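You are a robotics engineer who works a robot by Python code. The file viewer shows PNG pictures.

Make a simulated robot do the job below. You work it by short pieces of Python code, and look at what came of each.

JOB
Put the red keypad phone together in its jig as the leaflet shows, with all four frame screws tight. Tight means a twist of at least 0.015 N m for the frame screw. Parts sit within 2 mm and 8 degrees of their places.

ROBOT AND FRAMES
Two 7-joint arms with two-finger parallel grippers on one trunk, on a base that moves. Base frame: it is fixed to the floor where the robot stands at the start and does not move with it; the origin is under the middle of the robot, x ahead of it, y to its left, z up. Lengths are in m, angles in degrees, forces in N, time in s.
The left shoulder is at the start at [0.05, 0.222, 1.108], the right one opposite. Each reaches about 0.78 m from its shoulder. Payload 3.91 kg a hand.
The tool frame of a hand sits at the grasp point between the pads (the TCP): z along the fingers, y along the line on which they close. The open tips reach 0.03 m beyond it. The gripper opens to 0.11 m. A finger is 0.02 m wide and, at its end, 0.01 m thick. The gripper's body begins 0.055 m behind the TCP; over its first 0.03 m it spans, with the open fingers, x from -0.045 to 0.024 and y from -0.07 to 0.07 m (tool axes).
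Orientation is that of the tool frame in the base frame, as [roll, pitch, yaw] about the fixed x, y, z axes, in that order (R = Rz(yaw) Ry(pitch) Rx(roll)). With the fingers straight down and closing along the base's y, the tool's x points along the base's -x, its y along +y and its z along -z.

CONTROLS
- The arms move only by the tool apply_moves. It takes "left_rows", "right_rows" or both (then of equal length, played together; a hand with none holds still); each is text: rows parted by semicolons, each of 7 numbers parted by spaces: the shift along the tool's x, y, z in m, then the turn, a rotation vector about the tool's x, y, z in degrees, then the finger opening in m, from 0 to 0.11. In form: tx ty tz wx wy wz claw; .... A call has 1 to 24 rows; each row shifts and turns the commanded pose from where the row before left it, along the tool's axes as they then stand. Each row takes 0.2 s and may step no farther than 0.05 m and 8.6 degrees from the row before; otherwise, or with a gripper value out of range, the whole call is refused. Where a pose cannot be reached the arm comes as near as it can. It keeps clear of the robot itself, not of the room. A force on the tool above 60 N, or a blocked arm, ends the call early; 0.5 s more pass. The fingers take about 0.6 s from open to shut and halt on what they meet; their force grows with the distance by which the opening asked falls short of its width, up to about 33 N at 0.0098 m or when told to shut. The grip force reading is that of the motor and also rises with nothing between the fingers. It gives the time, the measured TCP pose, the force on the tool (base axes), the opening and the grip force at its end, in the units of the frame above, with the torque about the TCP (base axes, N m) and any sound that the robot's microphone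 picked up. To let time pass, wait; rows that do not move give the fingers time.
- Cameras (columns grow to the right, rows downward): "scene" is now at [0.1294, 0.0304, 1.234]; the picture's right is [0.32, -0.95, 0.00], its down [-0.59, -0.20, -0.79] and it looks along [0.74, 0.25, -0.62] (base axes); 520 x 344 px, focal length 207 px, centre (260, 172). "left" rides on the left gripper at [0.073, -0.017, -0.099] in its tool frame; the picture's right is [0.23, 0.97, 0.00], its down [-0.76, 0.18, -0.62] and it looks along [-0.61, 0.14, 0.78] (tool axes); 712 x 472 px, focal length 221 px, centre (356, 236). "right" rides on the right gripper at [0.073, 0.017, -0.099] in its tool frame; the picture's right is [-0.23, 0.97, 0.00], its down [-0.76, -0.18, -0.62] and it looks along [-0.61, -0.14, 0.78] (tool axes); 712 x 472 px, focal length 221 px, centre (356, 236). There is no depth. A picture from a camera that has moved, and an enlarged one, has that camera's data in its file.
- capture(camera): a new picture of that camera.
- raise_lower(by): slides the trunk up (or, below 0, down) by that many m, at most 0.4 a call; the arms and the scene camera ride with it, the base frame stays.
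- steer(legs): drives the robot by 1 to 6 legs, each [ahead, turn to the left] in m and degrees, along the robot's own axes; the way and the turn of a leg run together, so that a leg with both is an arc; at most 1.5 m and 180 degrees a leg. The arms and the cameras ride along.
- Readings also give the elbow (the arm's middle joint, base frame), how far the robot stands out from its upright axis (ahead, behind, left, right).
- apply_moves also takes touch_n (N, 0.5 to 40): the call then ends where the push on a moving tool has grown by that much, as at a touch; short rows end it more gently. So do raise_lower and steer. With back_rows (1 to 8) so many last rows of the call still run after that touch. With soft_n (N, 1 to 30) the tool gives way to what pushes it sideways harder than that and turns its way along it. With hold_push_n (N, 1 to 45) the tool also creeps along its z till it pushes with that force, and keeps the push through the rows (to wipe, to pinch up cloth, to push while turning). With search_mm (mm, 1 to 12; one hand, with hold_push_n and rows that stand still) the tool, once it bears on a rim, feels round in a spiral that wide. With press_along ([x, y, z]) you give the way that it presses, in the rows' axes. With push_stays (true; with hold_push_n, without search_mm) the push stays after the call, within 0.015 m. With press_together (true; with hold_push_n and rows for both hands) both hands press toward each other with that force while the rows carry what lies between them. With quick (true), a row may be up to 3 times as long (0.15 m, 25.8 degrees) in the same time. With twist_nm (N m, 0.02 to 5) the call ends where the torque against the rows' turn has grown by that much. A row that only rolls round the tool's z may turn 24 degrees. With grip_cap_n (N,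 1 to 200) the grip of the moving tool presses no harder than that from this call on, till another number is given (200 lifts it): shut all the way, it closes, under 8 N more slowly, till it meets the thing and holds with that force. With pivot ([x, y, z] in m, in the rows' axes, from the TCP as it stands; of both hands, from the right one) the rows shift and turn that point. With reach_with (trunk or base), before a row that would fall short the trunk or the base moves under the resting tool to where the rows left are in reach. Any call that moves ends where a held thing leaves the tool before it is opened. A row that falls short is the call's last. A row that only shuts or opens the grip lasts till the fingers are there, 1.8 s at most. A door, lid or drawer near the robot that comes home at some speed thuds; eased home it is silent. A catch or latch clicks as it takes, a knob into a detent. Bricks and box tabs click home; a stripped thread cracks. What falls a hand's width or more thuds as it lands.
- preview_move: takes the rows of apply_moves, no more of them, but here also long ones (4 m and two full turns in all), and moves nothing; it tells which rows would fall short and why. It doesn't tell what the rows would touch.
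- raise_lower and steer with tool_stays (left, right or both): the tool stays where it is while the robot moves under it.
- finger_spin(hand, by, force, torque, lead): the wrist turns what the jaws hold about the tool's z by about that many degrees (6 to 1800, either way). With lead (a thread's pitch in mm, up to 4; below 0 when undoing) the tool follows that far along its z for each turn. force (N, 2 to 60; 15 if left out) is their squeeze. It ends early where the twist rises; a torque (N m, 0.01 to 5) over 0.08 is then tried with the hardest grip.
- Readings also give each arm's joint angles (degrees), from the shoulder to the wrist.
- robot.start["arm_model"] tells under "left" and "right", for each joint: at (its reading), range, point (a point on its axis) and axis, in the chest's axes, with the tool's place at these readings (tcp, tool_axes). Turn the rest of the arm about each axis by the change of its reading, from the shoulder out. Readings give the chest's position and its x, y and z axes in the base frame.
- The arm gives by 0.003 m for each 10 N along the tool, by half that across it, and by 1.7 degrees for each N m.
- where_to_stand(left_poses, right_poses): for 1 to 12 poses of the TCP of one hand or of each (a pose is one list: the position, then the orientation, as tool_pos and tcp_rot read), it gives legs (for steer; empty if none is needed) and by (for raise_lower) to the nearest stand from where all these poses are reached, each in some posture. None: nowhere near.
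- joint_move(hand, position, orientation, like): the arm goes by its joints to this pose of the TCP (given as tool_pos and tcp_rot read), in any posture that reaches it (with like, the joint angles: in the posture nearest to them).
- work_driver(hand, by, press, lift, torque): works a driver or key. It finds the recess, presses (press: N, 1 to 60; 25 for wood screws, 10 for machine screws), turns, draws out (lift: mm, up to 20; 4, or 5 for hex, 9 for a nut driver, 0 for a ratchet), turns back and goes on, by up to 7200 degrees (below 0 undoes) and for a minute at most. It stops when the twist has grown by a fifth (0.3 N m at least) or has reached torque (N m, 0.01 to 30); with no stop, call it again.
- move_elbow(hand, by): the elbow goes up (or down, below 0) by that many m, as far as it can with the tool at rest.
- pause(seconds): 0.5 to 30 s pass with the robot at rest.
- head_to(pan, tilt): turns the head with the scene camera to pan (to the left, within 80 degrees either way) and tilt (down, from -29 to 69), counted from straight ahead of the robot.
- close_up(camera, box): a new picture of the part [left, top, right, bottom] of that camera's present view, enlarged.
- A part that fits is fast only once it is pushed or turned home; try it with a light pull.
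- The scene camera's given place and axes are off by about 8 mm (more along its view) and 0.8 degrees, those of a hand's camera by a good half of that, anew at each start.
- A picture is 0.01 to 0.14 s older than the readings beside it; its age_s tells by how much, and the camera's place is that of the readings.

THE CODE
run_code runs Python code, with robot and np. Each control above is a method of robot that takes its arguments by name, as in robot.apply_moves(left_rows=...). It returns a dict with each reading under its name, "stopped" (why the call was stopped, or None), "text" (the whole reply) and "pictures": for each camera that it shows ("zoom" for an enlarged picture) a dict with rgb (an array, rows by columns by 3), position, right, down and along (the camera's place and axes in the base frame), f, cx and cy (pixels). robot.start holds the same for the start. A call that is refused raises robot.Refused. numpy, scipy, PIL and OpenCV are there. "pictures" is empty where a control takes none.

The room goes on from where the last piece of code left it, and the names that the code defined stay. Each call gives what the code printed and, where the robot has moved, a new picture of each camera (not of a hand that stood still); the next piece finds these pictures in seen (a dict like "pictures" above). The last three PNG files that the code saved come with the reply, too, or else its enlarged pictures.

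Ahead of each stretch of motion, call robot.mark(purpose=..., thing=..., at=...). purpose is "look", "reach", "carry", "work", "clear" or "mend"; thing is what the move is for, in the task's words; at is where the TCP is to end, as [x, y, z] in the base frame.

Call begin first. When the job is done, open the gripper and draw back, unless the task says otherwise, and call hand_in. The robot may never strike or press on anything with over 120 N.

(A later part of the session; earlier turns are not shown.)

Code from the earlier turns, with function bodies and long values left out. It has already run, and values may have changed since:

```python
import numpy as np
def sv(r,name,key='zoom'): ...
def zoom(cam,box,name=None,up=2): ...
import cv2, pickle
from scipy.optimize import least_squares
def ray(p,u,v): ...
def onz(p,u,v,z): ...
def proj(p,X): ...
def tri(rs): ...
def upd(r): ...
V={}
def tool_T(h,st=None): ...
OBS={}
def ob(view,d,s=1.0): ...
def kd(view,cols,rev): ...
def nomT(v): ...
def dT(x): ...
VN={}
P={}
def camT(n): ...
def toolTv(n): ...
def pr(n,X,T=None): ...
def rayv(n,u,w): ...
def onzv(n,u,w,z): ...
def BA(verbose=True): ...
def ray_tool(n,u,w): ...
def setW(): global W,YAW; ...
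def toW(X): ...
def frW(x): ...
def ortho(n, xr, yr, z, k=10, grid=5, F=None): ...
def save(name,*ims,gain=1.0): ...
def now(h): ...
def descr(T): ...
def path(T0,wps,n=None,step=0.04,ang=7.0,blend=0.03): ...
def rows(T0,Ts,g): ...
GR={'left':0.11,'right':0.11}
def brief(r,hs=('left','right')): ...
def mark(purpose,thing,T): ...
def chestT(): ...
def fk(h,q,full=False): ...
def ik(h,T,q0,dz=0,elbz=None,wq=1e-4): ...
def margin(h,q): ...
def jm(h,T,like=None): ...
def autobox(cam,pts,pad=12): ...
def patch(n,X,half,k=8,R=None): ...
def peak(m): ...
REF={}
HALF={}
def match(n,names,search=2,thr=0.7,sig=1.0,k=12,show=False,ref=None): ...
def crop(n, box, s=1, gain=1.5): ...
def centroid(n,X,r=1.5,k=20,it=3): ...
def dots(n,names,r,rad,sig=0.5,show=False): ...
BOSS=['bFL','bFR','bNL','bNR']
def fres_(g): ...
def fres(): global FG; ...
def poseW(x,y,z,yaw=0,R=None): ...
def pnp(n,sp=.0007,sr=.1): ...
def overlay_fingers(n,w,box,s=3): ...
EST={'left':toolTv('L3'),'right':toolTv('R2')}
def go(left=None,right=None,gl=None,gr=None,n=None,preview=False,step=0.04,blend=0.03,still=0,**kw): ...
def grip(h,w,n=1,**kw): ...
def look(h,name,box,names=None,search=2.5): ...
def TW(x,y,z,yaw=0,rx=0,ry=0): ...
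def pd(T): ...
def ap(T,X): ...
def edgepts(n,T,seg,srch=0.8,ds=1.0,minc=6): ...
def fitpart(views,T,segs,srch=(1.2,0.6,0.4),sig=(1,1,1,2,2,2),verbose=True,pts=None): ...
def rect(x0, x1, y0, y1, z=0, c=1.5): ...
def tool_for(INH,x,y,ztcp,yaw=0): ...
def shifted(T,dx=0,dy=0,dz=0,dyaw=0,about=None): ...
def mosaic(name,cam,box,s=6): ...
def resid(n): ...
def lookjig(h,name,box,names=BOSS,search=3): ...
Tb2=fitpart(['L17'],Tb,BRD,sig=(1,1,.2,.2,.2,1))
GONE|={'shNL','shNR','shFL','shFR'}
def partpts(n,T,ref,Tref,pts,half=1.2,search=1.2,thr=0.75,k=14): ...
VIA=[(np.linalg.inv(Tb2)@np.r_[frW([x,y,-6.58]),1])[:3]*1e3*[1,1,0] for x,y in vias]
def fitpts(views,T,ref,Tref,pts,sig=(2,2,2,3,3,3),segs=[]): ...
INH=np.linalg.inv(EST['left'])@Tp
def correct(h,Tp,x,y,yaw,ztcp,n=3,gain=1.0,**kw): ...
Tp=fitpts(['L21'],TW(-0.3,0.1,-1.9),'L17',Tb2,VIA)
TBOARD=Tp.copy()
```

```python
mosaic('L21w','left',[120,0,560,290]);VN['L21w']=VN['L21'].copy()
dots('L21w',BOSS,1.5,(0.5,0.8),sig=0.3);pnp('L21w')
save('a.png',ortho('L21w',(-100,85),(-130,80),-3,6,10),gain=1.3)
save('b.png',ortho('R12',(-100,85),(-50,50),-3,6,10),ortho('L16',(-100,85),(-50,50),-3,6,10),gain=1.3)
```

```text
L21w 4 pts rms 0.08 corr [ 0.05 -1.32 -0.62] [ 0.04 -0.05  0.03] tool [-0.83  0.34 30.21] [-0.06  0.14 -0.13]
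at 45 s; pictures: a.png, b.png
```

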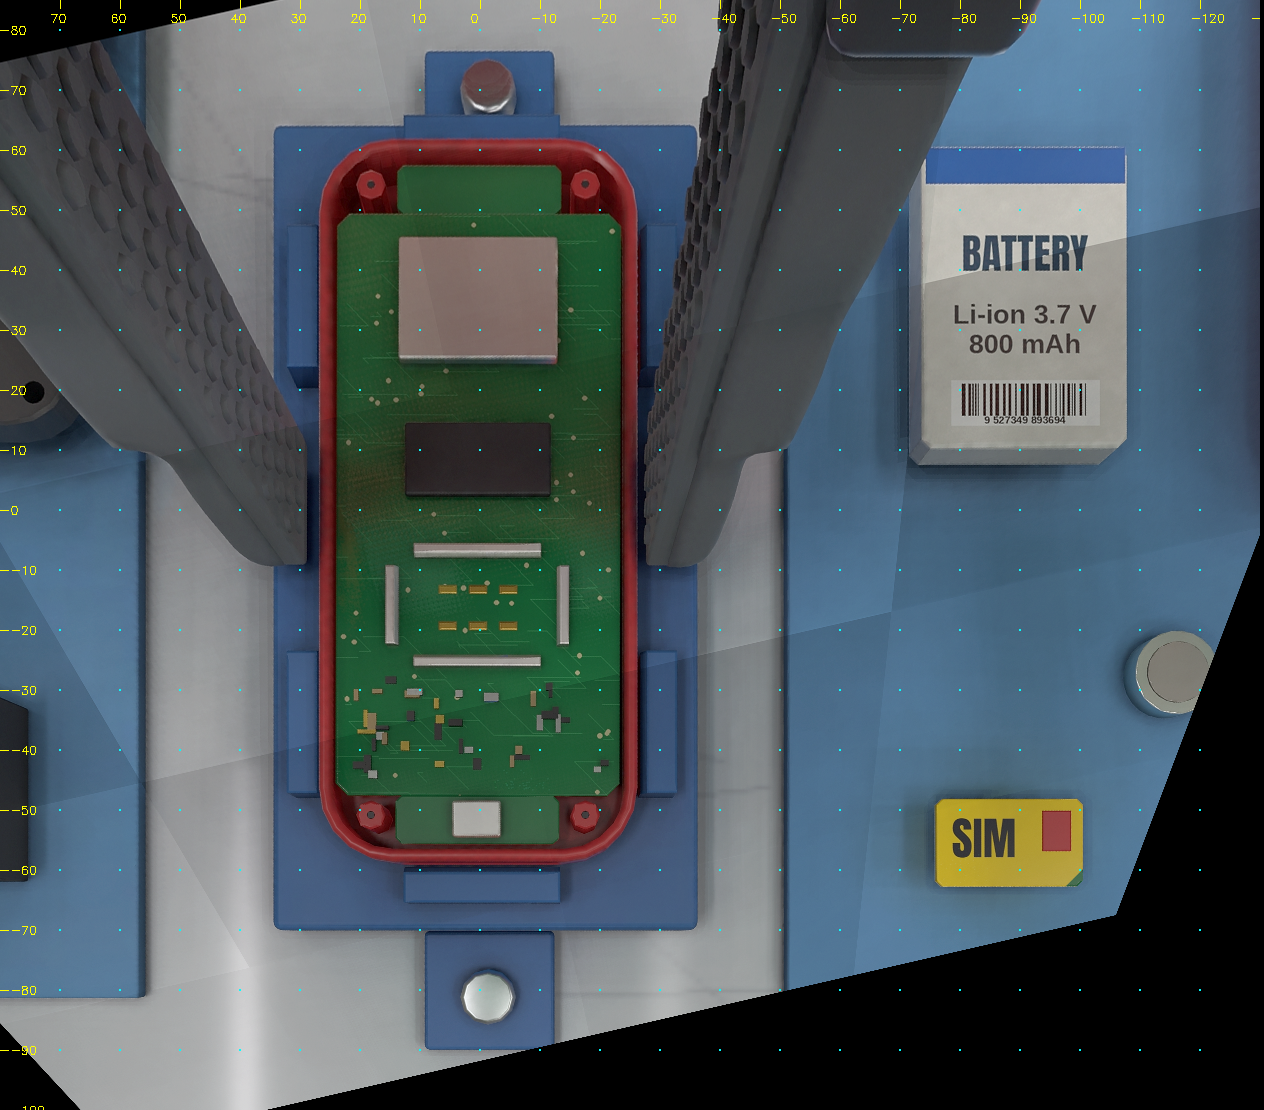

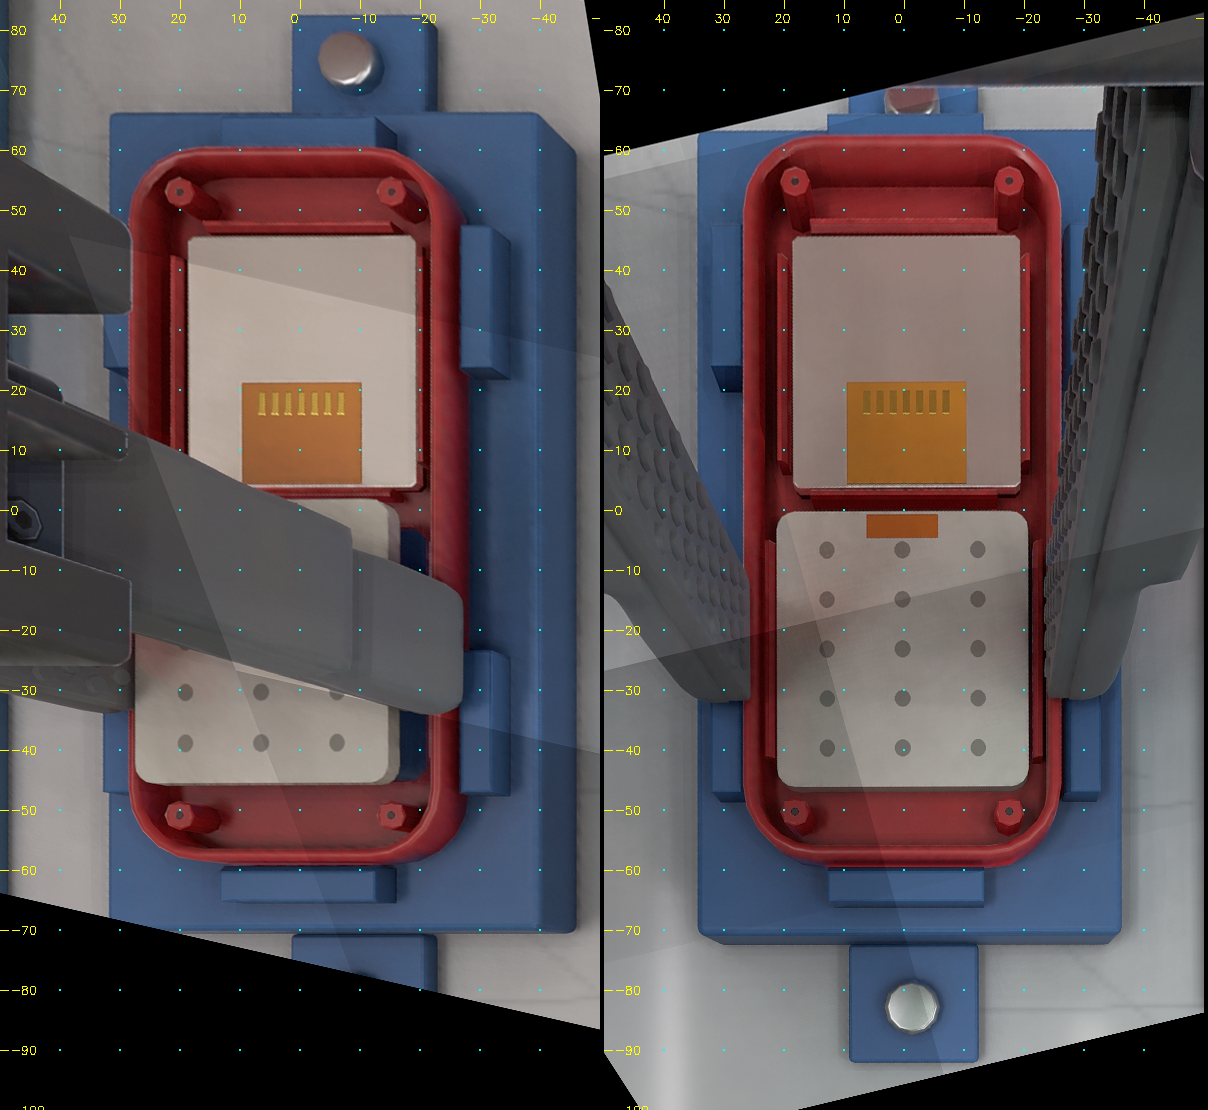

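```python
def addmark(nm,ref,x,y,z,zo=-3,half=2.5):
    uv=pr(ref,frW([x,y,zo]));P[nm]=onzv(ref,*uv,frW([0,0,z])[2]);OBS[(ref,nm)]=(*uv,1.0);REF[nm]=ref;HALF[nm]=half
MK=dict(j0=(-69.9,34.3,-7.4),j1=(-69.9,-36.1,-7.4),j2=(64,34.4,-7.4),j3=(64,-36,-7.4),j4=(-65.4,12.5,-3),j5=(-65.4,-13.2,-3),j6=(-47.3,32,-3),j7=(-47.3,-32.6,-3),j8=(-23.5,32,-3),j9=(-23.5,-32.6,-3),j10=(47.3,32,-3),j11=(-89.8,9.2,-16.3),j12=(76.5,9.1,-16.3),j13=(76.5,-12.2,-16.3),j14=(-81.1,55.8,-17.1),
 sm0=(-54.5,-80.5,-6.3),sm1=(-53.5,-96,-6.3),ba0=(43,-82.5,-1.9),ba1=(43,-99,-1.9),ba2=(27.5,-83,-1.9),ba3=(27.5,-98,-1.9),ba4=(16,-80,-1.9))
for k_,q in MK.items(): addmark(k_,'L21w',*q,half=4 if k_[0]!='j' else 2.5)
MARKS=list(MK)
lookjig('right','R21',[420,0,712,235]);print(resid('R21'))
o=match('R21',MARKS,search=1.5,thr=0.75,show=True)
for k_ in MARKS:
    if ('R21',k_) in OBS:
        X,e=tri([rayv('L21w',*OBS[('L21w',k_)][:2]),rayv('R21',*OBS[('R21',k_)][:2])]);print(k_,np.round(toW(X),2),np.round(toW(P[k_]),2),round(e[0]*1e3,2))
save('a.png',np.zeros((4,4,3),np.uint8))
```

```text
R21 4 pts rms 0.13 corr [ 0.32 -0.71  0.25] [ 0.05  0.01 -0.01] tool [ -18.3  -201.71  136.44] [0.07 0.02 0.14]
R21 4 pts rms 0.06 corr [ 0.34 -0.75  0.17] [ 0.06  0.01 -0.01] tool [ -18.32 -201.74  136.52] [0.06 0.02 0.14]
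{'bFL': [0.01, 0.01], 'bFR': [-0.02, -0.01], 'bNL': [-0.0, -0.0], 'bNR': [0.01, 0.0]}
R21 [('j2', 0.99, [0.2, -0.2]), ('j4', 0.91, [0.1, 0.5]), ('j5', 0.85, [-0.1, 0.5]), ('j12', 0.99, [-0.4, 0.4]), ('j13', 0.89, [-1.4, -1.4]), ('sm0', 0.97, [0.0, 0.3]), ('sm1', 0.98, [-0.0, 0.4]), ('ba0', 0.97, [-0.1, 0.2]), ('ba1', 0.93, [-0.0, 0.3]), ('ba2', 0.99, [-0.1, 0.3]), ('ba3', 0.98, [-0.1, 0.3]), ('ba4', 0.95, [-0.1, 0.3])]
j2 [69.16 36.21 -7.78] [68.75 36.07 -7.4 ] 0.0
j4 [-65.38  12.33  -2.19] [-65.4  12.5  -3. ] 0.05
j5 [-65.49 -13.2   -2.32] [-65.4 -13.2  -3. ] 0.07
j12 [ 91.31  11.31 -15.57] [ 92.19  11.44 -16.3 ] 0.01
j13 [ 92.02 -12.41 -17.  ] [ 92.19 -12.13 -16.3 ] 0.7
sm0 [-54.11 -82.11  -5.96] [-54.07 -82.29  -6.3 ] 0.01
sm1 [-53.11 -97.94  -5.92] [-53.05 -98.2   -6.3 ] 0.01
ba0 [ 41.79 -81.75  -1.66] [ 42.   -81.89  -1.9 ] 0.01
ba1 [ 41.79 -98.07  -1.64] [ 42.   -98.24  -1.9 ] 0.02
ba2 [ 26.42 -82.24  -1.64] [ 26.63 -82.38  -1.9 ] 0.01
ba3 [ 26.41 -97.06  -1.63] [ 26.63 -97.25  -1.9 ] 0.01
ba4 [ 15.06 -79.27  -1.65] [ 15.24 -79.41  -1.9 ] 0.0
at 45 s; pictures: none, as the robot has not moved
```

```python
zz=lambda k:{'j0':-7.7,'j1':-7.7,'j2':-7.7,'j3':-7.7,'j11':-15.6,'j12':-15.6,'j13':-15.6,'j14':-16.9}.get(k,{'j':-2.3,'s':-5.95,'b':-1.65}[k[0]])
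for k_,q in MK.items(): addmark(k_,'L21w',q[0],q[1],zz(k_),half=4 if k_[0]!='j' else 2.5)
GONE|=set(MARKS)
def circle(n,T,c,r0,srch=0.5,it=3,angs=None):
    c=np.array(c,float);img=V[n]['rgb'];th=np.radians(np.arange(0,360,7.5) if angs is None else angs);u=np.stack([np.cos(th),np.sin(th),0*th],1)
    for i in range(it):
        s=np.arange(-srch,srch+.001,0.025)+r0
        uv=(pr(n,ap(T,c+s[:,None,None]*u[None]))-.5).astype(np.float32)
        if uv.min()<2 or uv[...,0].max()>img.shape[1]-2 or uv[...,1].max()>img.shape[0]-2: return None,0,9
        pf=cv2.remap(img,uv[...,0],uv[...,1],cv2.INTER_LINEAR).astype(np.float32);pf=cv2.GaussianBlur(pf,(1,0),sigmaX=.01,sigmaY=2)
        g=np.linalg.norm(pf[2:]-pf[:-2],axis=2);rr=s[1:-1][np.argmax(g,0)]
        A=np.c_[u[:,:2],np.ones(len(u))];x=least_squares(lambda x:np.r_[(A@x-rr)/.04,(x[2]-r0)/.05],[0,0,r0],loss='cauchy').x
        c[:2]+=x[:2];srch=max(0.25,srch*0.6)
    return c,x[2],np.median(abs(A@x-rr))
HOLES=[(51.3,17.45,0),(51.3,-17.45,0),(-51.3,17.45,0),(-51.3,-17.45,0)]
def fitholes(views,T,sig=(2,2,2,3,3,3),r0=1.7,holes=HOLES,segs=[],extra=[],srchs=(0.9,0.4)):
    for sr in srchs:
        pp=[];info=[]
        for n in views:
            for X in holes:
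                c,ra,e=circle(n,T,X,r0,sr)
                if c is not None and e<0.05 and abs(ra-r0)<0.12: pp.append((n,np.array(X,float),pr(n,ap(T,c))));info.append((n,X[:2],np.round(c[:2]-X[:2],2).tolist(),round(float(ra),2)))
        T=fitpart(views,T,segs,srch=(0.4,),sig=sig,pts=pp+extra,verbose=False)
    print(info);print('holes fit',*pd(T));return T
Tf=fitholes(['L17','L18','L2','L1'],TW(70.9,90.85,-2.0,-0.7))
fc,fa=pd(Tf)
mark('reach','frame',poseW(fc[0],fc[1],24.3))
r=go(left=[shifted(EST['left'],0,0,24),poseW(fc[0]-10,fc[1]-12,56,fa[2]),poseW(fc[0],fc[1],39,fa[2])],gl=lambda s:0.053 if s<0.2 else 0.061,step=0.03,blend=0.025)
mosaic('L22','left',[260,30,470,280]);VN['L22']=np.zeros(6)
Tf2=fitholes(['L22'],Tf,sig=(1.5,1.5,1.5,.1,.1,.2),srchs=(1.5,0.9,0.4))
save('a.png',ortho('L22',(8,135),(60,122),-2,6),gain=2)
```

```text
[('L2', (51.3, 17.45), [-0.09, 0.01], 1.8), ('L2', (51.3, -17.45), [-0.09, 0.04], 1.8), ('L1', (51.3, 17.45), [0.08, -0.07], 1.8), ('L1', (51.3, -17.45), [0.1, -0.09], 1.8), ('L1', (-51.3, 17.45), [-0.1, 0.03], 1.82), ('L1', (-51.3, -17.45), [-0.09, 0.04], 1.81)]
holes fit [70.79 90.8  -2.15] [-0.11  0.07 -0.76]
t 46.6 stopped: None
left [72.41 91.65 38.21] [ 0.26 -0.22 -0.77] F [0.1, 0.5, 0.5] Tq [-0.03, 0.01, -0.01] w 0.0609 gf 0.0 q [80.2, 16.9, -87.2, 80.1, 80.4, -88.4, 63.7]
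  > left joints allow a turn about the tool's z of: [230.0, -110.0]
[]
holes fit [71.88 90.46 -2.94] [-0.11  0.07 -0.79]
at 47 s; pictures: scene, left, a.png
```

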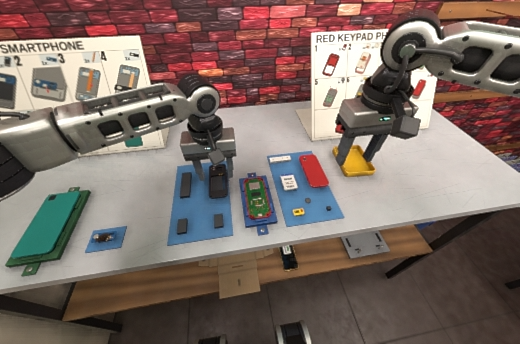

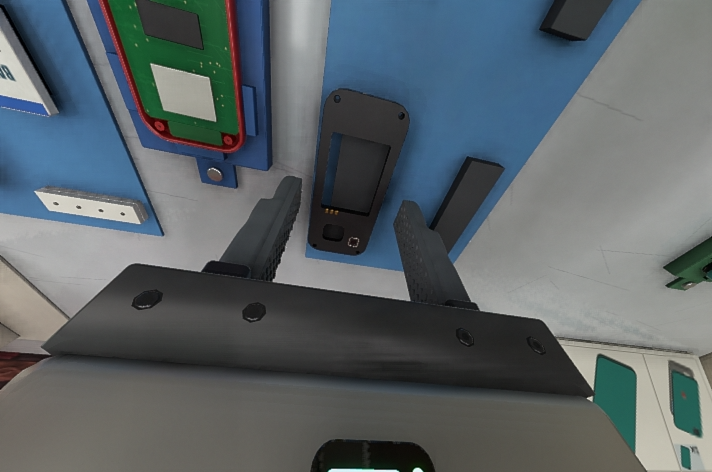

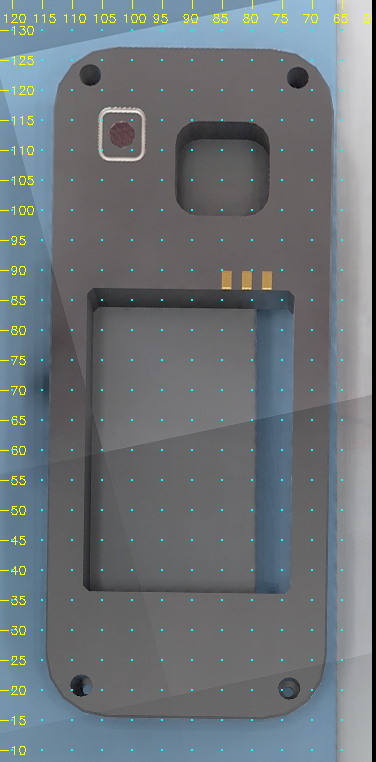

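```python
Tf=fitholes(['L17','L18','L2','L1'],Tf,r0=1.83)
Tf2=fitholes(['L22'],Tf2,sig=(1.5,1.5,1.5,.1,.1,.2),r0=1.83,srchs=(0.9,0.4,0.3))
save('a.png',ortho('L22',(14,28),(102,116),-2.6,30,0,F=W),ortho('L22',(14,28),(67,81),-2.6,30,0,F=W),ortho('L22',(115,129),(100,114),-2.6,30,0,F=W),gain=2)
```

```text
[('L17', (51.3, -17.45), [-0.03, 0.04], 1.83), ('L17', (-51.3, 17.45), [-0.0, 0.01], 1.86), ('L17', (-51.3, -17.45), [0.0, 0.04], 1.86), ('L18', (51.3, 17.45), [0.0, -0.04], 1.84), ('L18', (51.3, -17.45), [-0.0, -0.03], 1.84), ('L18', (-51.3, 17.45), [0.01, 0.0], 1.86), ('L18', (-51.3, -17.45), [-0.01, -0.02], 1.86), ('L2', (51.3, 17.45), [-0.05, 0.08], 1.8), ('L2', (51.3, -17.45), [0.01, 0.11], 1.81), ('L2', (-51.3, 17.45), [-0.07, -0.03], 1.84), ('L2', (-51.3, -17.45), [-0.03, -0.02], 1.84), ('L1', (51.3, 17.45), [0.14, 0.0], 1.8), ('L1', (51.3, -17.45), [0.17, -0.03], 1.81), ('L1', (-51.3, 17.45), [-0.0, -0.08], 1.83), ('L1', (-51.3, -17.45), [0.02, -0.09], 1.83)]
holes fit [70.77 90.79 -2.2 ] [-0.1   0.06 -0.82]
[('L22', (51.3, 17.45), [0.01, -0.01], 1.83), ('L22', (51.3, -17.45), [-0.01, 0.01], 1.83), ('L22', (-51.3, 17.45), [-0.0, -0.01], 1.85), ('L22', (-51.3, -17.45), [-0.0, 0.0], 1.85)]
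holes fit [71.94 90.48 -3.03] [-0.1   0.05 -0.81]
at 47 s; pictures: a.png
```

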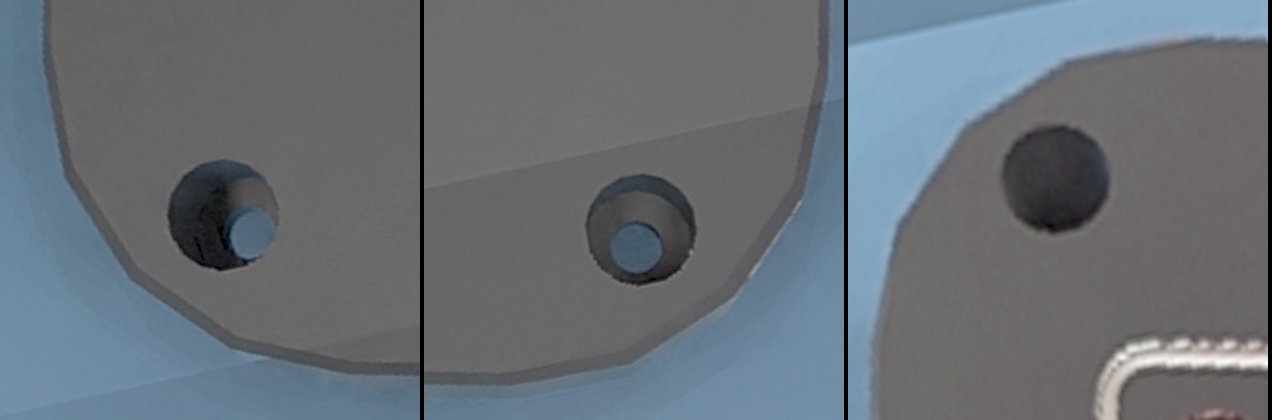

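```python
EST['left']=Tf@np.linalg.inv(Tf2)@toolTv('L22');print(descr(EST['left']))
fc,fa=pd(Tf)
r=go(left=poseW(fc[0],fc[1],24.4,fa[2]),n=4)
r=grip('left',0,grip_cap_n=8)
mosaic('L23','left',[260,30,470,280]);VN['L23']=np.zeros(6)
Tf3=fitholes(['L23'],Tf,sig=(1.5,1.5,1.5,1,1,1),r0=1.84,srchs=(1.6,0.9,0.4,0.3))
INH=np.linalg.inv(toolTv('L23'))@Tf3;print(INH[:3,3])
EST['left']=shifted(toolTv('L23'),0,0,-2.2-pd(Tf3)[0][2]);print(descr(EST['left']))
save('a.png',np.zeros((4,4,3),np.uint8))
```

```text
(array([71.26, 91.95, 39.04]), array([ 0.26, -0.22, -0.78]))
t 47.7 stopped: None
left [71.59 90.2  23.59] [-0.01  0.11 -0.78] F [-1.1, 0.1, -0.2] Tq [-0.01, -0.02, 0.05] w 0.0609 gf 0.1 q [78.6, 16.3, -87.6, 78.8, 79.6, -87.1, 63.1]
  > left joints allow a turn about the tool's z of: [230.0, -110.0]
t 49.0 stopped: None
left [71.54 90.25 24.13] [ 0.    0.09 -0.78] F [-0.7, -0.3, 0.0] Tq [0.02, 0.04, 0.0] w 0.0471 gf 10.2 q [78.7, 16.3, -87.6, 78.9, 79.5, -87.1, 63.2]
  > left joints allow a turn about the tool's z of: [230.0, -110.0]
[('L23', (51.3, 17.45), [0.01, -0.01], 1.84), ('L23', (51.3, -17.45), [-0.0, 0.01], 1.83), ('L23', (-51.3, 17.45), [-0.0, 0.0], 1.86), ('L23', (-51.3, -17.45), [0.0, 0.0], 1.86)]
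holes fit [71.15 90.1  -2.91] [ 0.43 -0.01 -0.84]
[ 0.0003 -0.0002  0.027 ]
(array([71.54, 90.25, 24.84]), array([ 0.  ,  0.09, -0.78]))
at 49 s; pictures: scene, left
```

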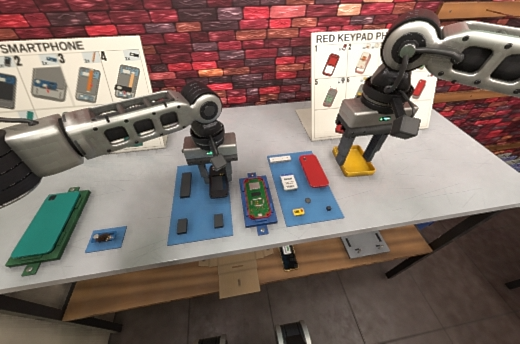

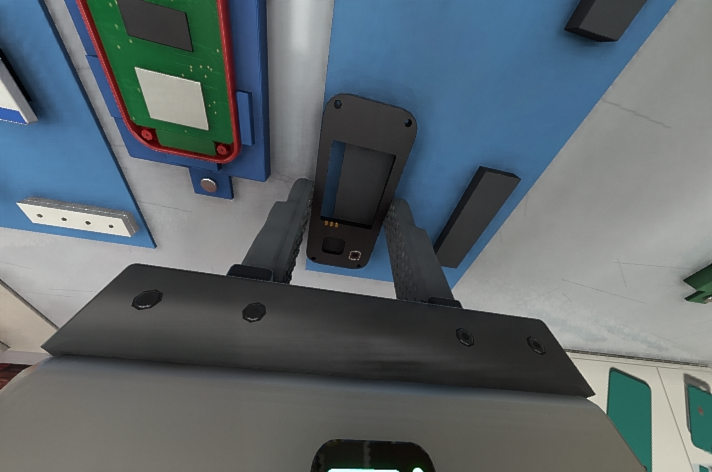

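```python
def lookm(h,name,box,names=None):
    names=names or MARKS
    mosaic(name,h,box);VN[name]=np.zeros(6)
    match(name,names,search=3,thr=0.85,sig=0.5);pnp(name)
    match(name,names,search=0.7,thr=0.88,sig=0.5);pnp(name);EST[h]=toolTv(name)
T=tool_for(INH,0,0,36)
mark('carry','frame',tool_for(INH,0,0,32.3))
r=go(left=[shifted(EST['left'],0,0,28),tool_for(INH,0,0,54),T],step=0.025,blend=0.025)
lookm('left','L24',[140,0,520,290]);print(resid('L24'))
Tp=fitholes(['L24'],EST['left']@INH,sig=(1,1,1,1,1,1),r0=1.84,srchs=(0.6,0.3));print((np.linalg.inv(EST['left'])@Tp)[:3,3])
save('a.png',ortho('L24',(-68,68),(-35,35),0,6),gain=1.6)
```

```text
t 51.4 stopped: None
left [-1.35  0.38 34.23] [-0.    0.09 -0.28] F [-0.3, -1.1, 0.0] Tq [-0.03, -0.02, 0.01] w 0.0471 gf 10.2 q [78.8, 4.9, -88.3, 84.3, 78.9, -89.6, 80.4]
  > left joints allow a turn about the tool's z of: [250.0, -90.0]
L24 19 pts rms 0.56 corr [ 0.16 -1.61 -1.11] [ 0.02 -0.03  0.05] tool [-1.52 -1.23 35.34] [-0.03  0.06 -0.33]
L24 19 pts rms 0.54 corr [ 0.17 -1.61 -1.1 ] [ 0.02 -0.03  0.05] tool [-1.52 -1.23 35.33] [-0.02  0.06 -0.33]
{'j0': [-0.02, 0.01], 'j1': [-0.0, -0.0], 'j2': [0.09, -0.0], 'j4': [0.04, -0.07], 'j5': [0.02, 0.02], 'j6': [0.01, -0.03], 'j7': [0.02, 0.05], 'j10': [-0.28, 0.07], 'j11': [-0.01, -0.0], 'j12': [0.06, -0.0], 'j13': [0.04, -0.02], 'j14': [-0.0, 0.01], 'sm0': [-0.0, -0.01], 'sm1': [-0.0, 0.0], 'ba0': [-0.02, -0.0], 'ba1': [0.02, -0.0], 'ba2': [-0.02, -0.0], 'ba3': [-0.02, -0.0], 'ba4': [-0.0, -0.01]}
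[('L24', (51.3, 17.45), [0.01, -0.02], 1.83), ('L24', (51.3, -17.45), [-0.0, 0.01], 1.83), ('L24', (-51.3, 17.45), [-0.0, -0.0], 1.85), ('L24', (-51.3, -17.45), [0.0, -0.0], 1.86)]
holes fit [-1.88 -1.4   8.29] [ 0.38 -0.04 -0.39]
[ 0.0003 -0.0002  0.027 ]
at 51 s; pictures: scene, left, a.png
```

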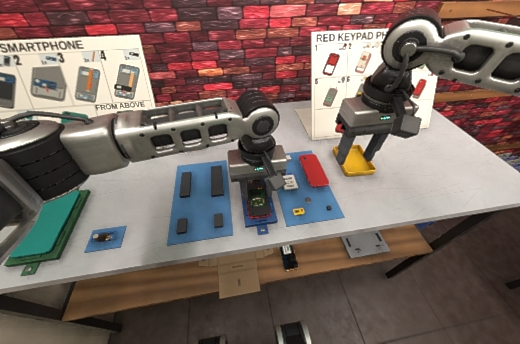

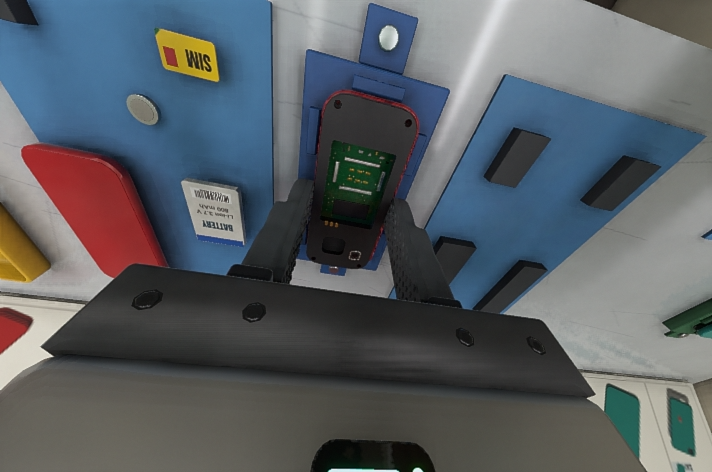

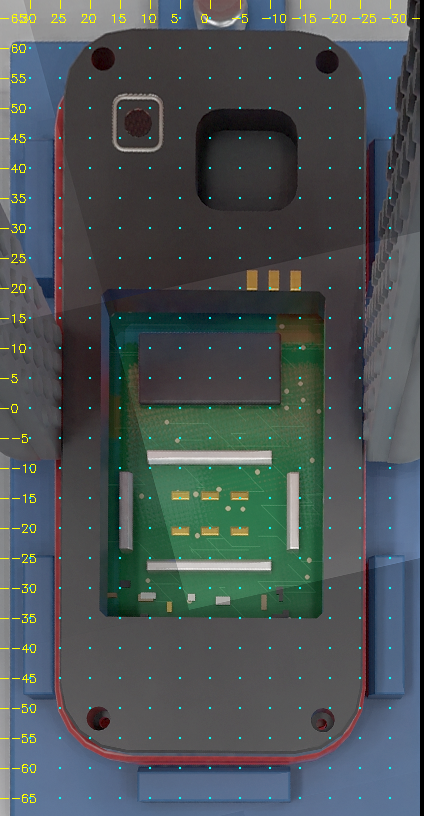

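```python
def meas_frame(name):
    lookm('left',name,[140,0,480,290])
    return fitholes([name],EST['left']@INH,sig=(1,1,1,1,1,1),r0=1.84,srchs=(0.6,0.3))
r=correct('left',Tp,0,0,0,33.4,n=4,gain=0.8)
Tp=meas_frame('L25')
save('a.png',np.zeros((4,4,3),np.uint8))
```

```text
t 52.6 stopped: None
left [ 1.82  1.42 33.65] [0.09 0.09 0.15] F [-0.2, 0.7, -0.4] Tq [-0.02, 0.0, -0.02] w 0.0471 gf 10.1 q [78.7, 5.1, -88.2, 84.1, 78.8, -89.5, 80.4]
  > left joints allow a turn about the tool's z of: [250.0, -90.0]
L25 17 pts rms 0.35 corr [ 1.05 -0.68 -0.25] [ 0.15 -0.03 -0.04] tool [ 0.76  0.74 33.91] [-0.06  0.06  0.19]
L25 17 pts rms 0.35 corr [ 1.05 -0.68 -0.25] [ 0.15 -0.03 -0.04] tool [ 0.77  0.74 33.9 ] [-0.06  0.06  0.19]
[('L25', (51.3, 17.45), [0.0, -0.02], 1.83), ('L25', (51.3, -17.45), [-0.0, 0.02], 1.83), ('L25', (-51.3, 17.45), [-0.0, -0.0], 1.85), ('L25', (-51.3, -17.45), [0.01, -0.0], 1.86)]
holes fit [0.4  0.55 6.87] [ 0.35 -0.03  0.13]
at 53 s; pictures: scene
```

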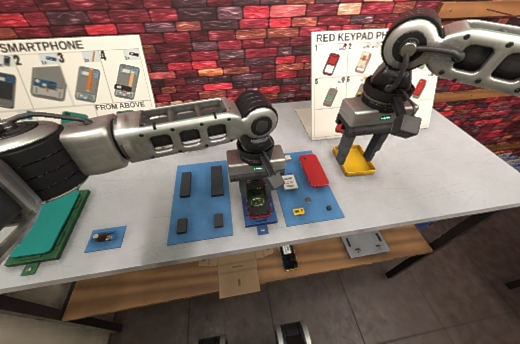

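```python
def settle(h,Tp,x,y,yaw,dz,last,**kw):
    # end with a short stroke in the same direction as the last one, so the joints' play stays on one side
    p_,a_=pd(Tp);c=Tp[:3,3];d=np.array([x-p_[0],y-p_[1],dz,yaw-a_[2]]);last=np.array(last,float)
    A=shifted(EST[h],*(d-last),about=c);B=shifted(EST[h],*d,about=c);M=shifted(EST[h],*(d-last/2),about=c)
    r=upd(robot.apply_moves(**{h+'_rows':rows(EST[h],[A,A,M,B],GR[h])},**kw));brief(r,[h]);EST[h]=B if not r['stopped'] else now(h);return r
r=settle('left',Tp,0,0,0,-1.0,(1.0,0.8,-1.0,0.22))
Tp=meas_frame('L26')
save('a.png',np.zeros((4,4,3),np.uint8))
```

```text
t 53.7 stopped: None
left [ 0.93 -0.24 32.41] [-0.1   0.16  0.14] F [-0.3, -0.2, 0.8] Tq [-0.06, -0.02, -0.04] w 0.0471 gf 9.8 q [78.5, 5.0, -88.3, 83.9, 78.6, -89.4, 80.3]
  > left joints allow a turn about the tool's z of: [250.0, -90.0]
  > heard: snap
L26 19 pts rms 2.85 corr [ 0.32  0.18 -0.45] [-0.03 -0.1  -0.01] tool [ 0.61 -0.06 32.86] [-0.07  0.05  0.15]
L26 18 pts rms 0.40 corr [ 0.33  0.21 -0.42] [-0.01 -0.1  -0.01] tool [ 0.6  -0.04 32.83] [-0.09  0.06  0.15]
[('L26', (51.3, 17.45), [0.01, -0.02], 1.84), ('L26', (51.3, -17.45), [0.0, 0.01], 1.84), ('L26', (-51.3, 17.45), [-0.0, 0.0], 1.86), ('L26', (-51.3, -17.45), [-0.0, -0.0], 1.86)]
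holes fit [ 0.24 -0.25  5.8 ] [0.29 0.   0.09]
at 54 s; pictures: scene
```

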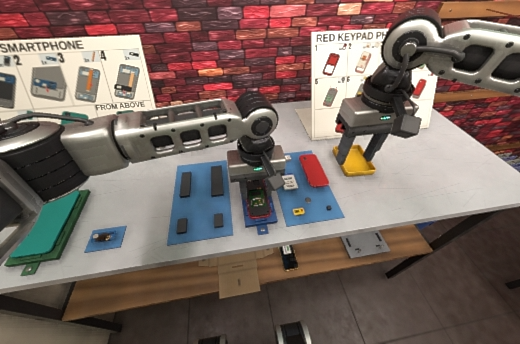

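```python
mosaic('R26','right',[490,0,680,200]);VN['R26']=VN['R21'].copy()
print(np.round(V['R26']['position']-V['R21']['position'],4))
save('a.png',ortho('L26',(-68,68),(-35,35),0,9),ortho('L21w',(-68,68),(-35,35),0,9),gain=1.6)
save('b.png',crop('R26',[495,5,660,195],1.2,1.5))
z=pd(Tp)[0][2]
save('c.png',ortho('L26',(-57,-45),(11,23),0,40,0),ortho('L26',(-57,-45),(-23,-11),0,40,0),gain=2)
```

```text
[-0.0001  0.      0.0001]
at 54 s; pictures: a.png, b.png, c.png
```

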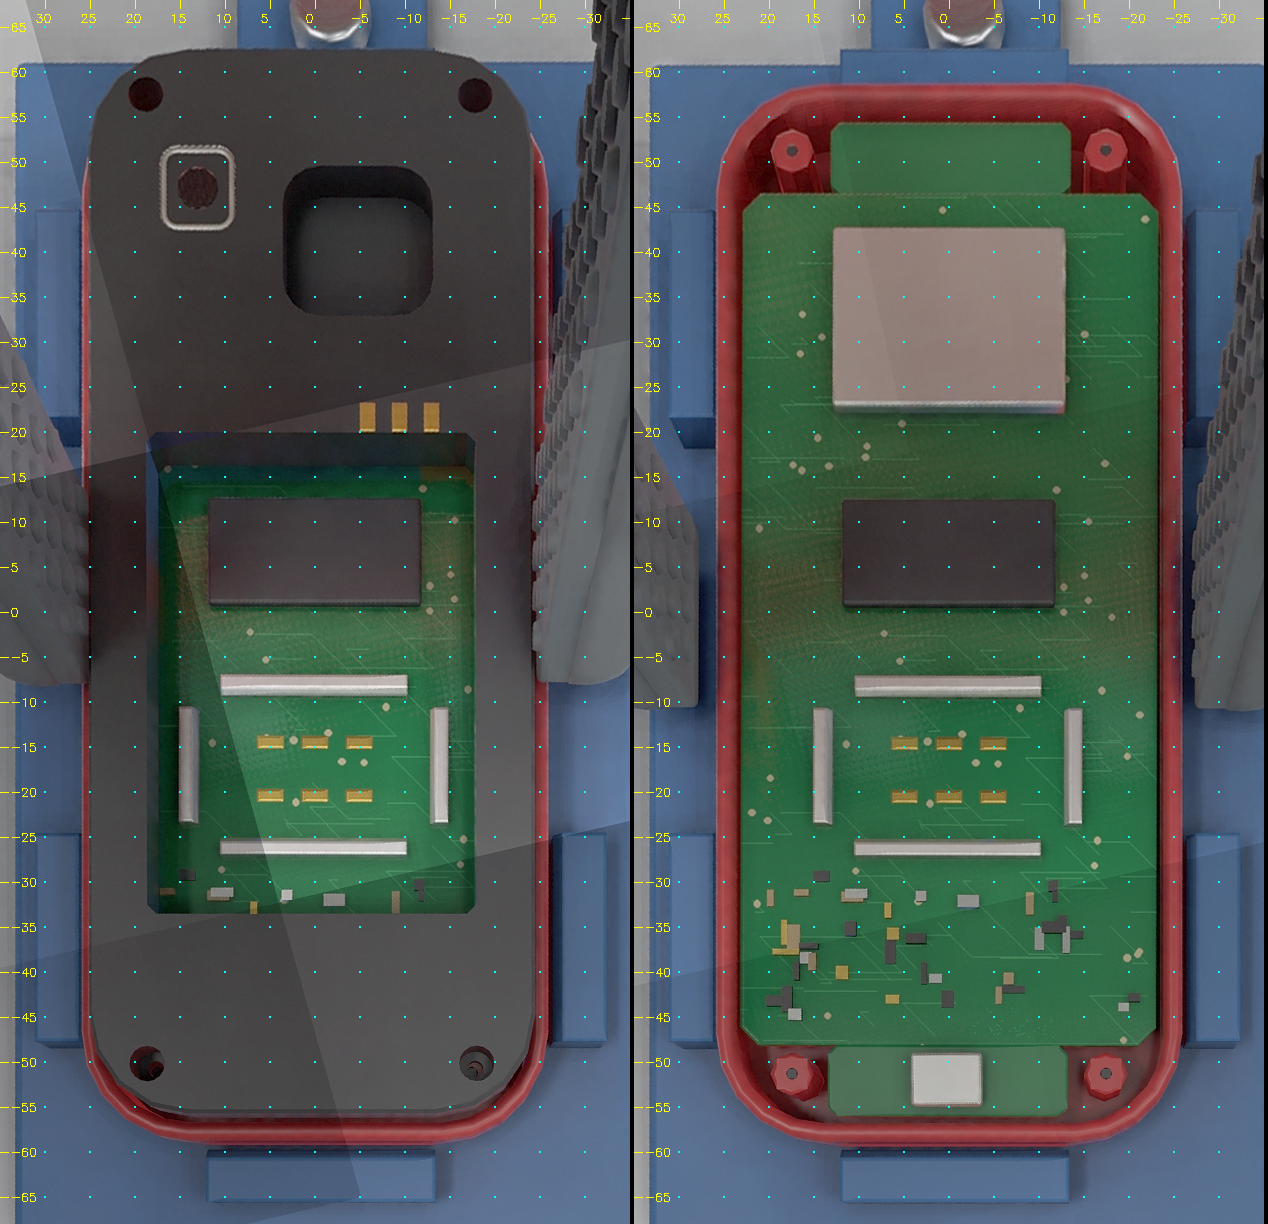

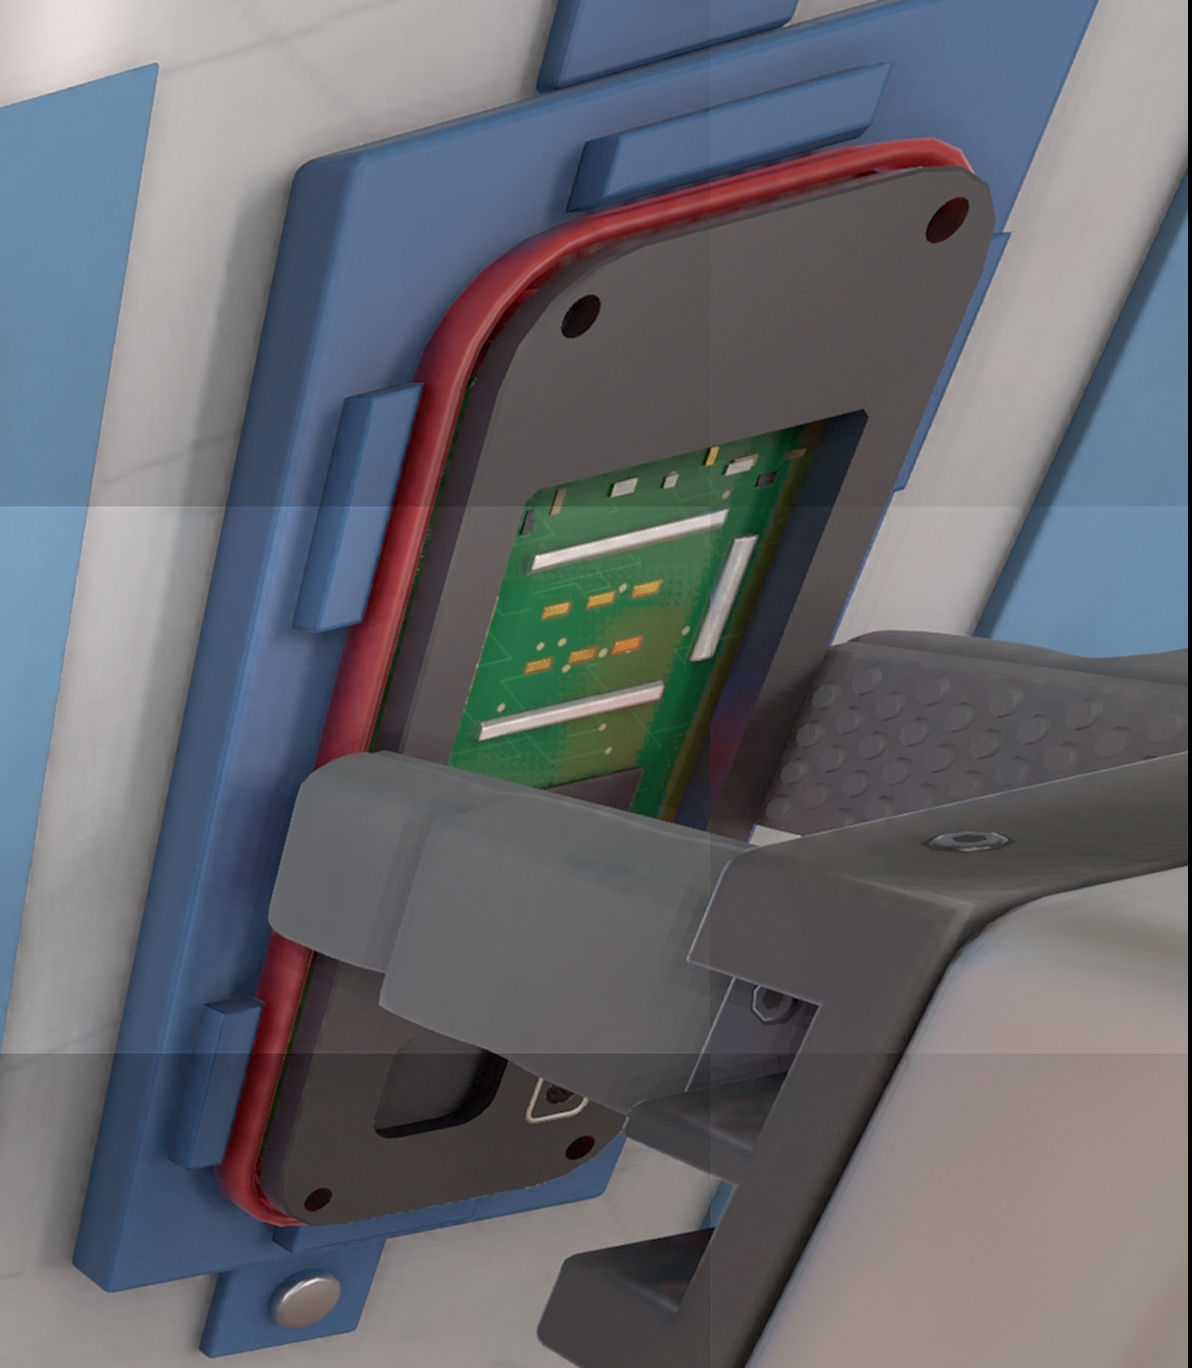

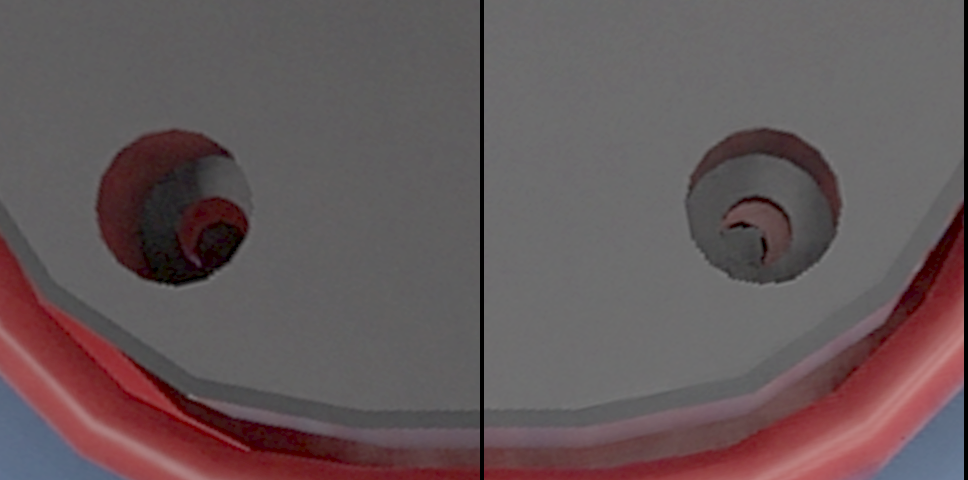

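```python
r=go(left=shifted(EST['left'],-0.1,0.2,-2.4,0),n=4,touch_n=4)
Tp=meas_frame('L27')
save('c.png',ortho('L27',(-57,-45),(11,23),0,30,0),ortho('L27',(-57,-45),(-23,-11),0,30,0),gain=2)
```

```text
t 55.0 stopped: stopped in row 4 (left hand): the force on the tool changed by as much as was asked; the commanded pose now lies on the row's line, as far along as the tool got
left [ 0.86 -0.23 32.53] [-0.13  0.14  0.16] F [0.4, 0.0, 0.3] Tq [-0.02, -0.02, -0.03] w 0.0471 gf 10.2 q [78.5, 5.1, -88.2, 84.0, 78.6, -89.4, 80.4]
  > left joints allow a turn about the tool's z of: [250.0, -90.0]
  > stopped in row 4 (left hand): the force on the tool changed by as much as was asked; the commanded pose now lies on the row's line, as far along as the tool got
L27 19 pts rms 3.02 corr [ 0.4   0.36 -0.42] [-0.04 -0.09 -0.01] tool [ 0.46  0.12 32.95] [-0.09  0.05  0.17]
L27 18 pts rms 0.41 corr [ 0.4   0.38 -0.39] [-0.01 -0.09 -0.01] tool [ 0.47  0.15 32.91] [-0.12  0.05  0.17]
[('L27', (51.3, 17.45), [0.0, -0.02], 1.84), ('L27', (51.3, -17.45), [0.0, 0.02], 1.83), ('L27', (-51.3, 17.45), [-0.01, 0.01], 1.86), ('L27', (-51.3, -17.45), [0.0, -0.0], 1.86)]
holes fit [ 0.1  -0.08  5.89] [0.26 0.   0.11]
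at 55 s; pictures: scene, c.png
```

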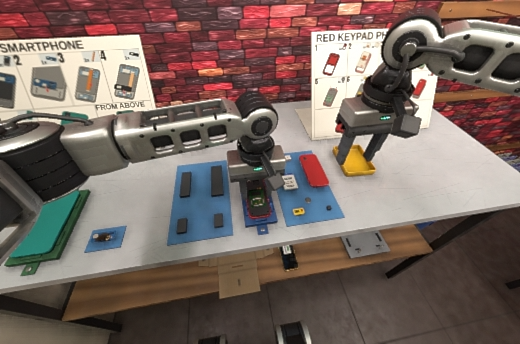

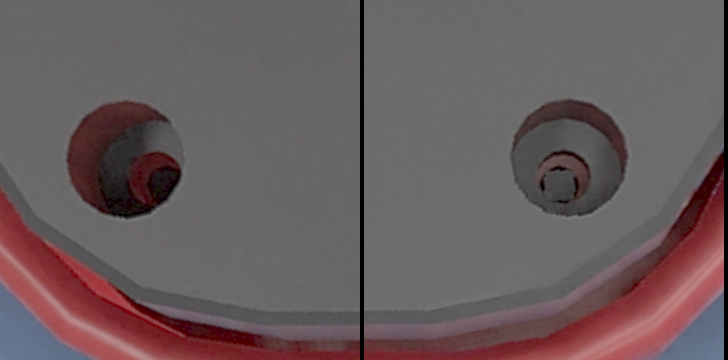

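```python
VW=[v for v in VIA if -30<v[0]<13 and abs(v[1])<16.5]+[(x-74.73,y-174.27,0) for x,y in((61.2,176.7),(58.8,171.3),(58.6,168.8),(54.1,176.4),(60.6,185.8),(46.6,184.8),(70.1,179.8),(78.5,161.4),(79.7,159.1),(75.6,161.4),(64.6,166.4))]
for n in('L21w','L24','L25','L26','L27'):
    Tq=fitpts([n],TBOARD,'L17',Tb2,VW,sig=(1,1,1,.5,.5,.5))
print(resid('L27'))
save('a.png',ortho('R26',(-68,68),(-35,0),0,12),ortho('R21',(-68,68),(-35,0),0,12),gain=1.8)
```

```text
pts [14] med 0.05 [-0.23  0.1  -1.26] [-0.19 -0.1  -0.15]
pts [14] med 0.08 [-0.21  0.09 -1.29] [-0.21 -0.11 -0.17]
pts [13] med 0.08 [-0.24  0.11 -1.31] [-0.11 -0.16 -0.12]
pts [13] med 0.10 [-0.1   0.1  -1.27] [-0.09 -0.14 -0.17]
pts [13] med 0.08 [-0.13  0.07 -1.13] [ 0.17 -0.1  -0.13]
{'j0': [-0.02, 0.02], 'j1': [0.01, -0.0], 'j2': [0.06, 0.01], 'j4': [0.03, -0.06], 'j5': [0.01, 0.02], 'j6': [0.02, -0.02], 'j7': [0.03, 0.04], 'j8': [-0.09, -0.02], 'j11': [-0.02, 0.0], 'j12': [0.01, -0.0], 'j13': [0.0, 0.01], 'sm0': [-0.01, -0.0], 'sm1': [-0.01, -0.0], 'ba0': [-0.03, 0.0], 'ba1': [0.05, 0.0], 'ba2': [-0.02, 0.0], 'ba3': [-0.02, -0.0], 'ba4': [-0.02, -0.0]}
at 55 s; pictures: a.png
```

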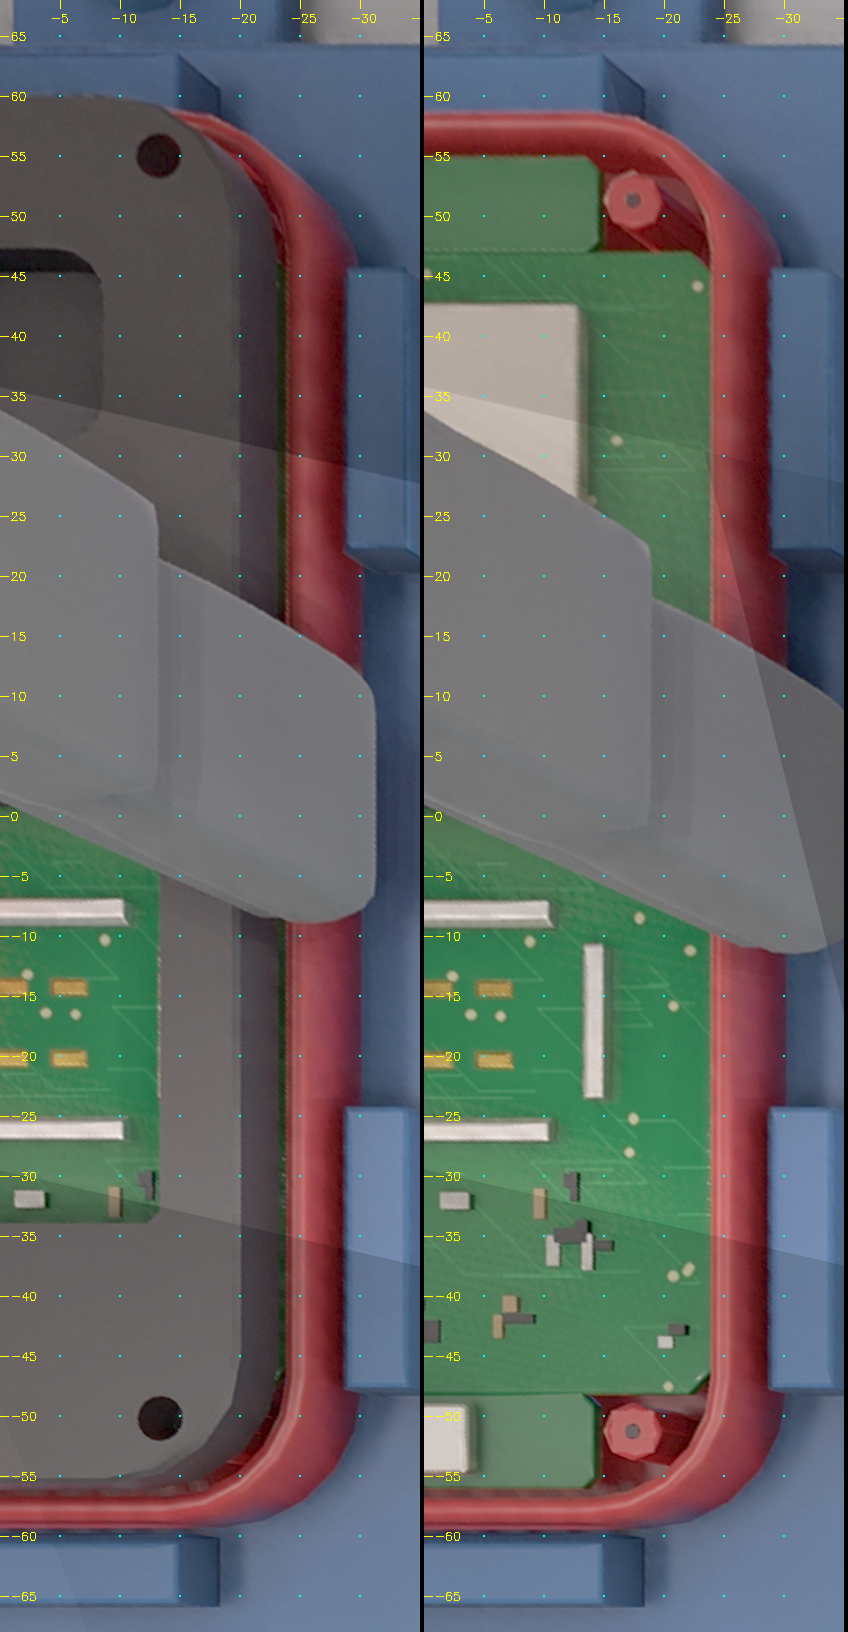

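```python
mark('clear','frame',EST['left'])
r=grip('left',0.056)
lookm('left','L28',[140,0,480,290])
Tp=fitholes(['L28'],Tp,sig=(1,1,1,1,1,1),r0=1.84,srchs=(0.6,0.3))
Tq=fitpts(['L28'],TBOARD,'L17',Tb2,VW,sig=(1,1,1,.5,.5,.5))
TFRAME=Tp.copy()
save('c.png',ortho('L28',(-57,-45),(11,23),0,30,0),ortho('L28',(-57,-45),(-23,-11),0,30,0),gain=2)
```

```text
t 55.6 stopped: None
left [ 0.86 -0.23 32.53] [-0.12  0.14  0.15] F [-0.1, -0.1, 0.3] Tq [-0.01, 0.01, 0.02] w 0.0558 gf 0.1 q [78.5, 5.0, -88.3, 84.0, 78.6, -89.4, 80.4]
  > left joints allow a turn about the tool's z of: [250.0, -90.0]
L28 19 pts rms 1.15 corr [ 0.44  0.33 -0.42] [-0.03 -0.09 -0.01] tool [ 0.42  0.1  32.95] [-0.09  0.05  0.16]
L28 18 pts rms 0.34 corr [ 0.43  0.35 -0.38] [-0.   -0.08 -0.01] tool [ 0.43  0.12 32.91] [-0.12  0.06  0.16]
[('L28', (51.3, 17.45), [-0.01, -0.02], 1.84), ('L28', (51.3, -17.45), [0.01, 0.02], 1.84), ('L28', (-51.3, 17.45), [0.0, 0.0], 1.86), ('L28', (-51.3, -17.45), [0.0, 0.0], 1.86)]
holes fit [ 0.09 -0.04  5.73] [-0.1   0.    0.09]
pts [13] med 0.07 [-0.14  0.06 -1.27] [-0.11 -0.12 -0.14]
at 56 s; pictures: scene, left, c.png
```

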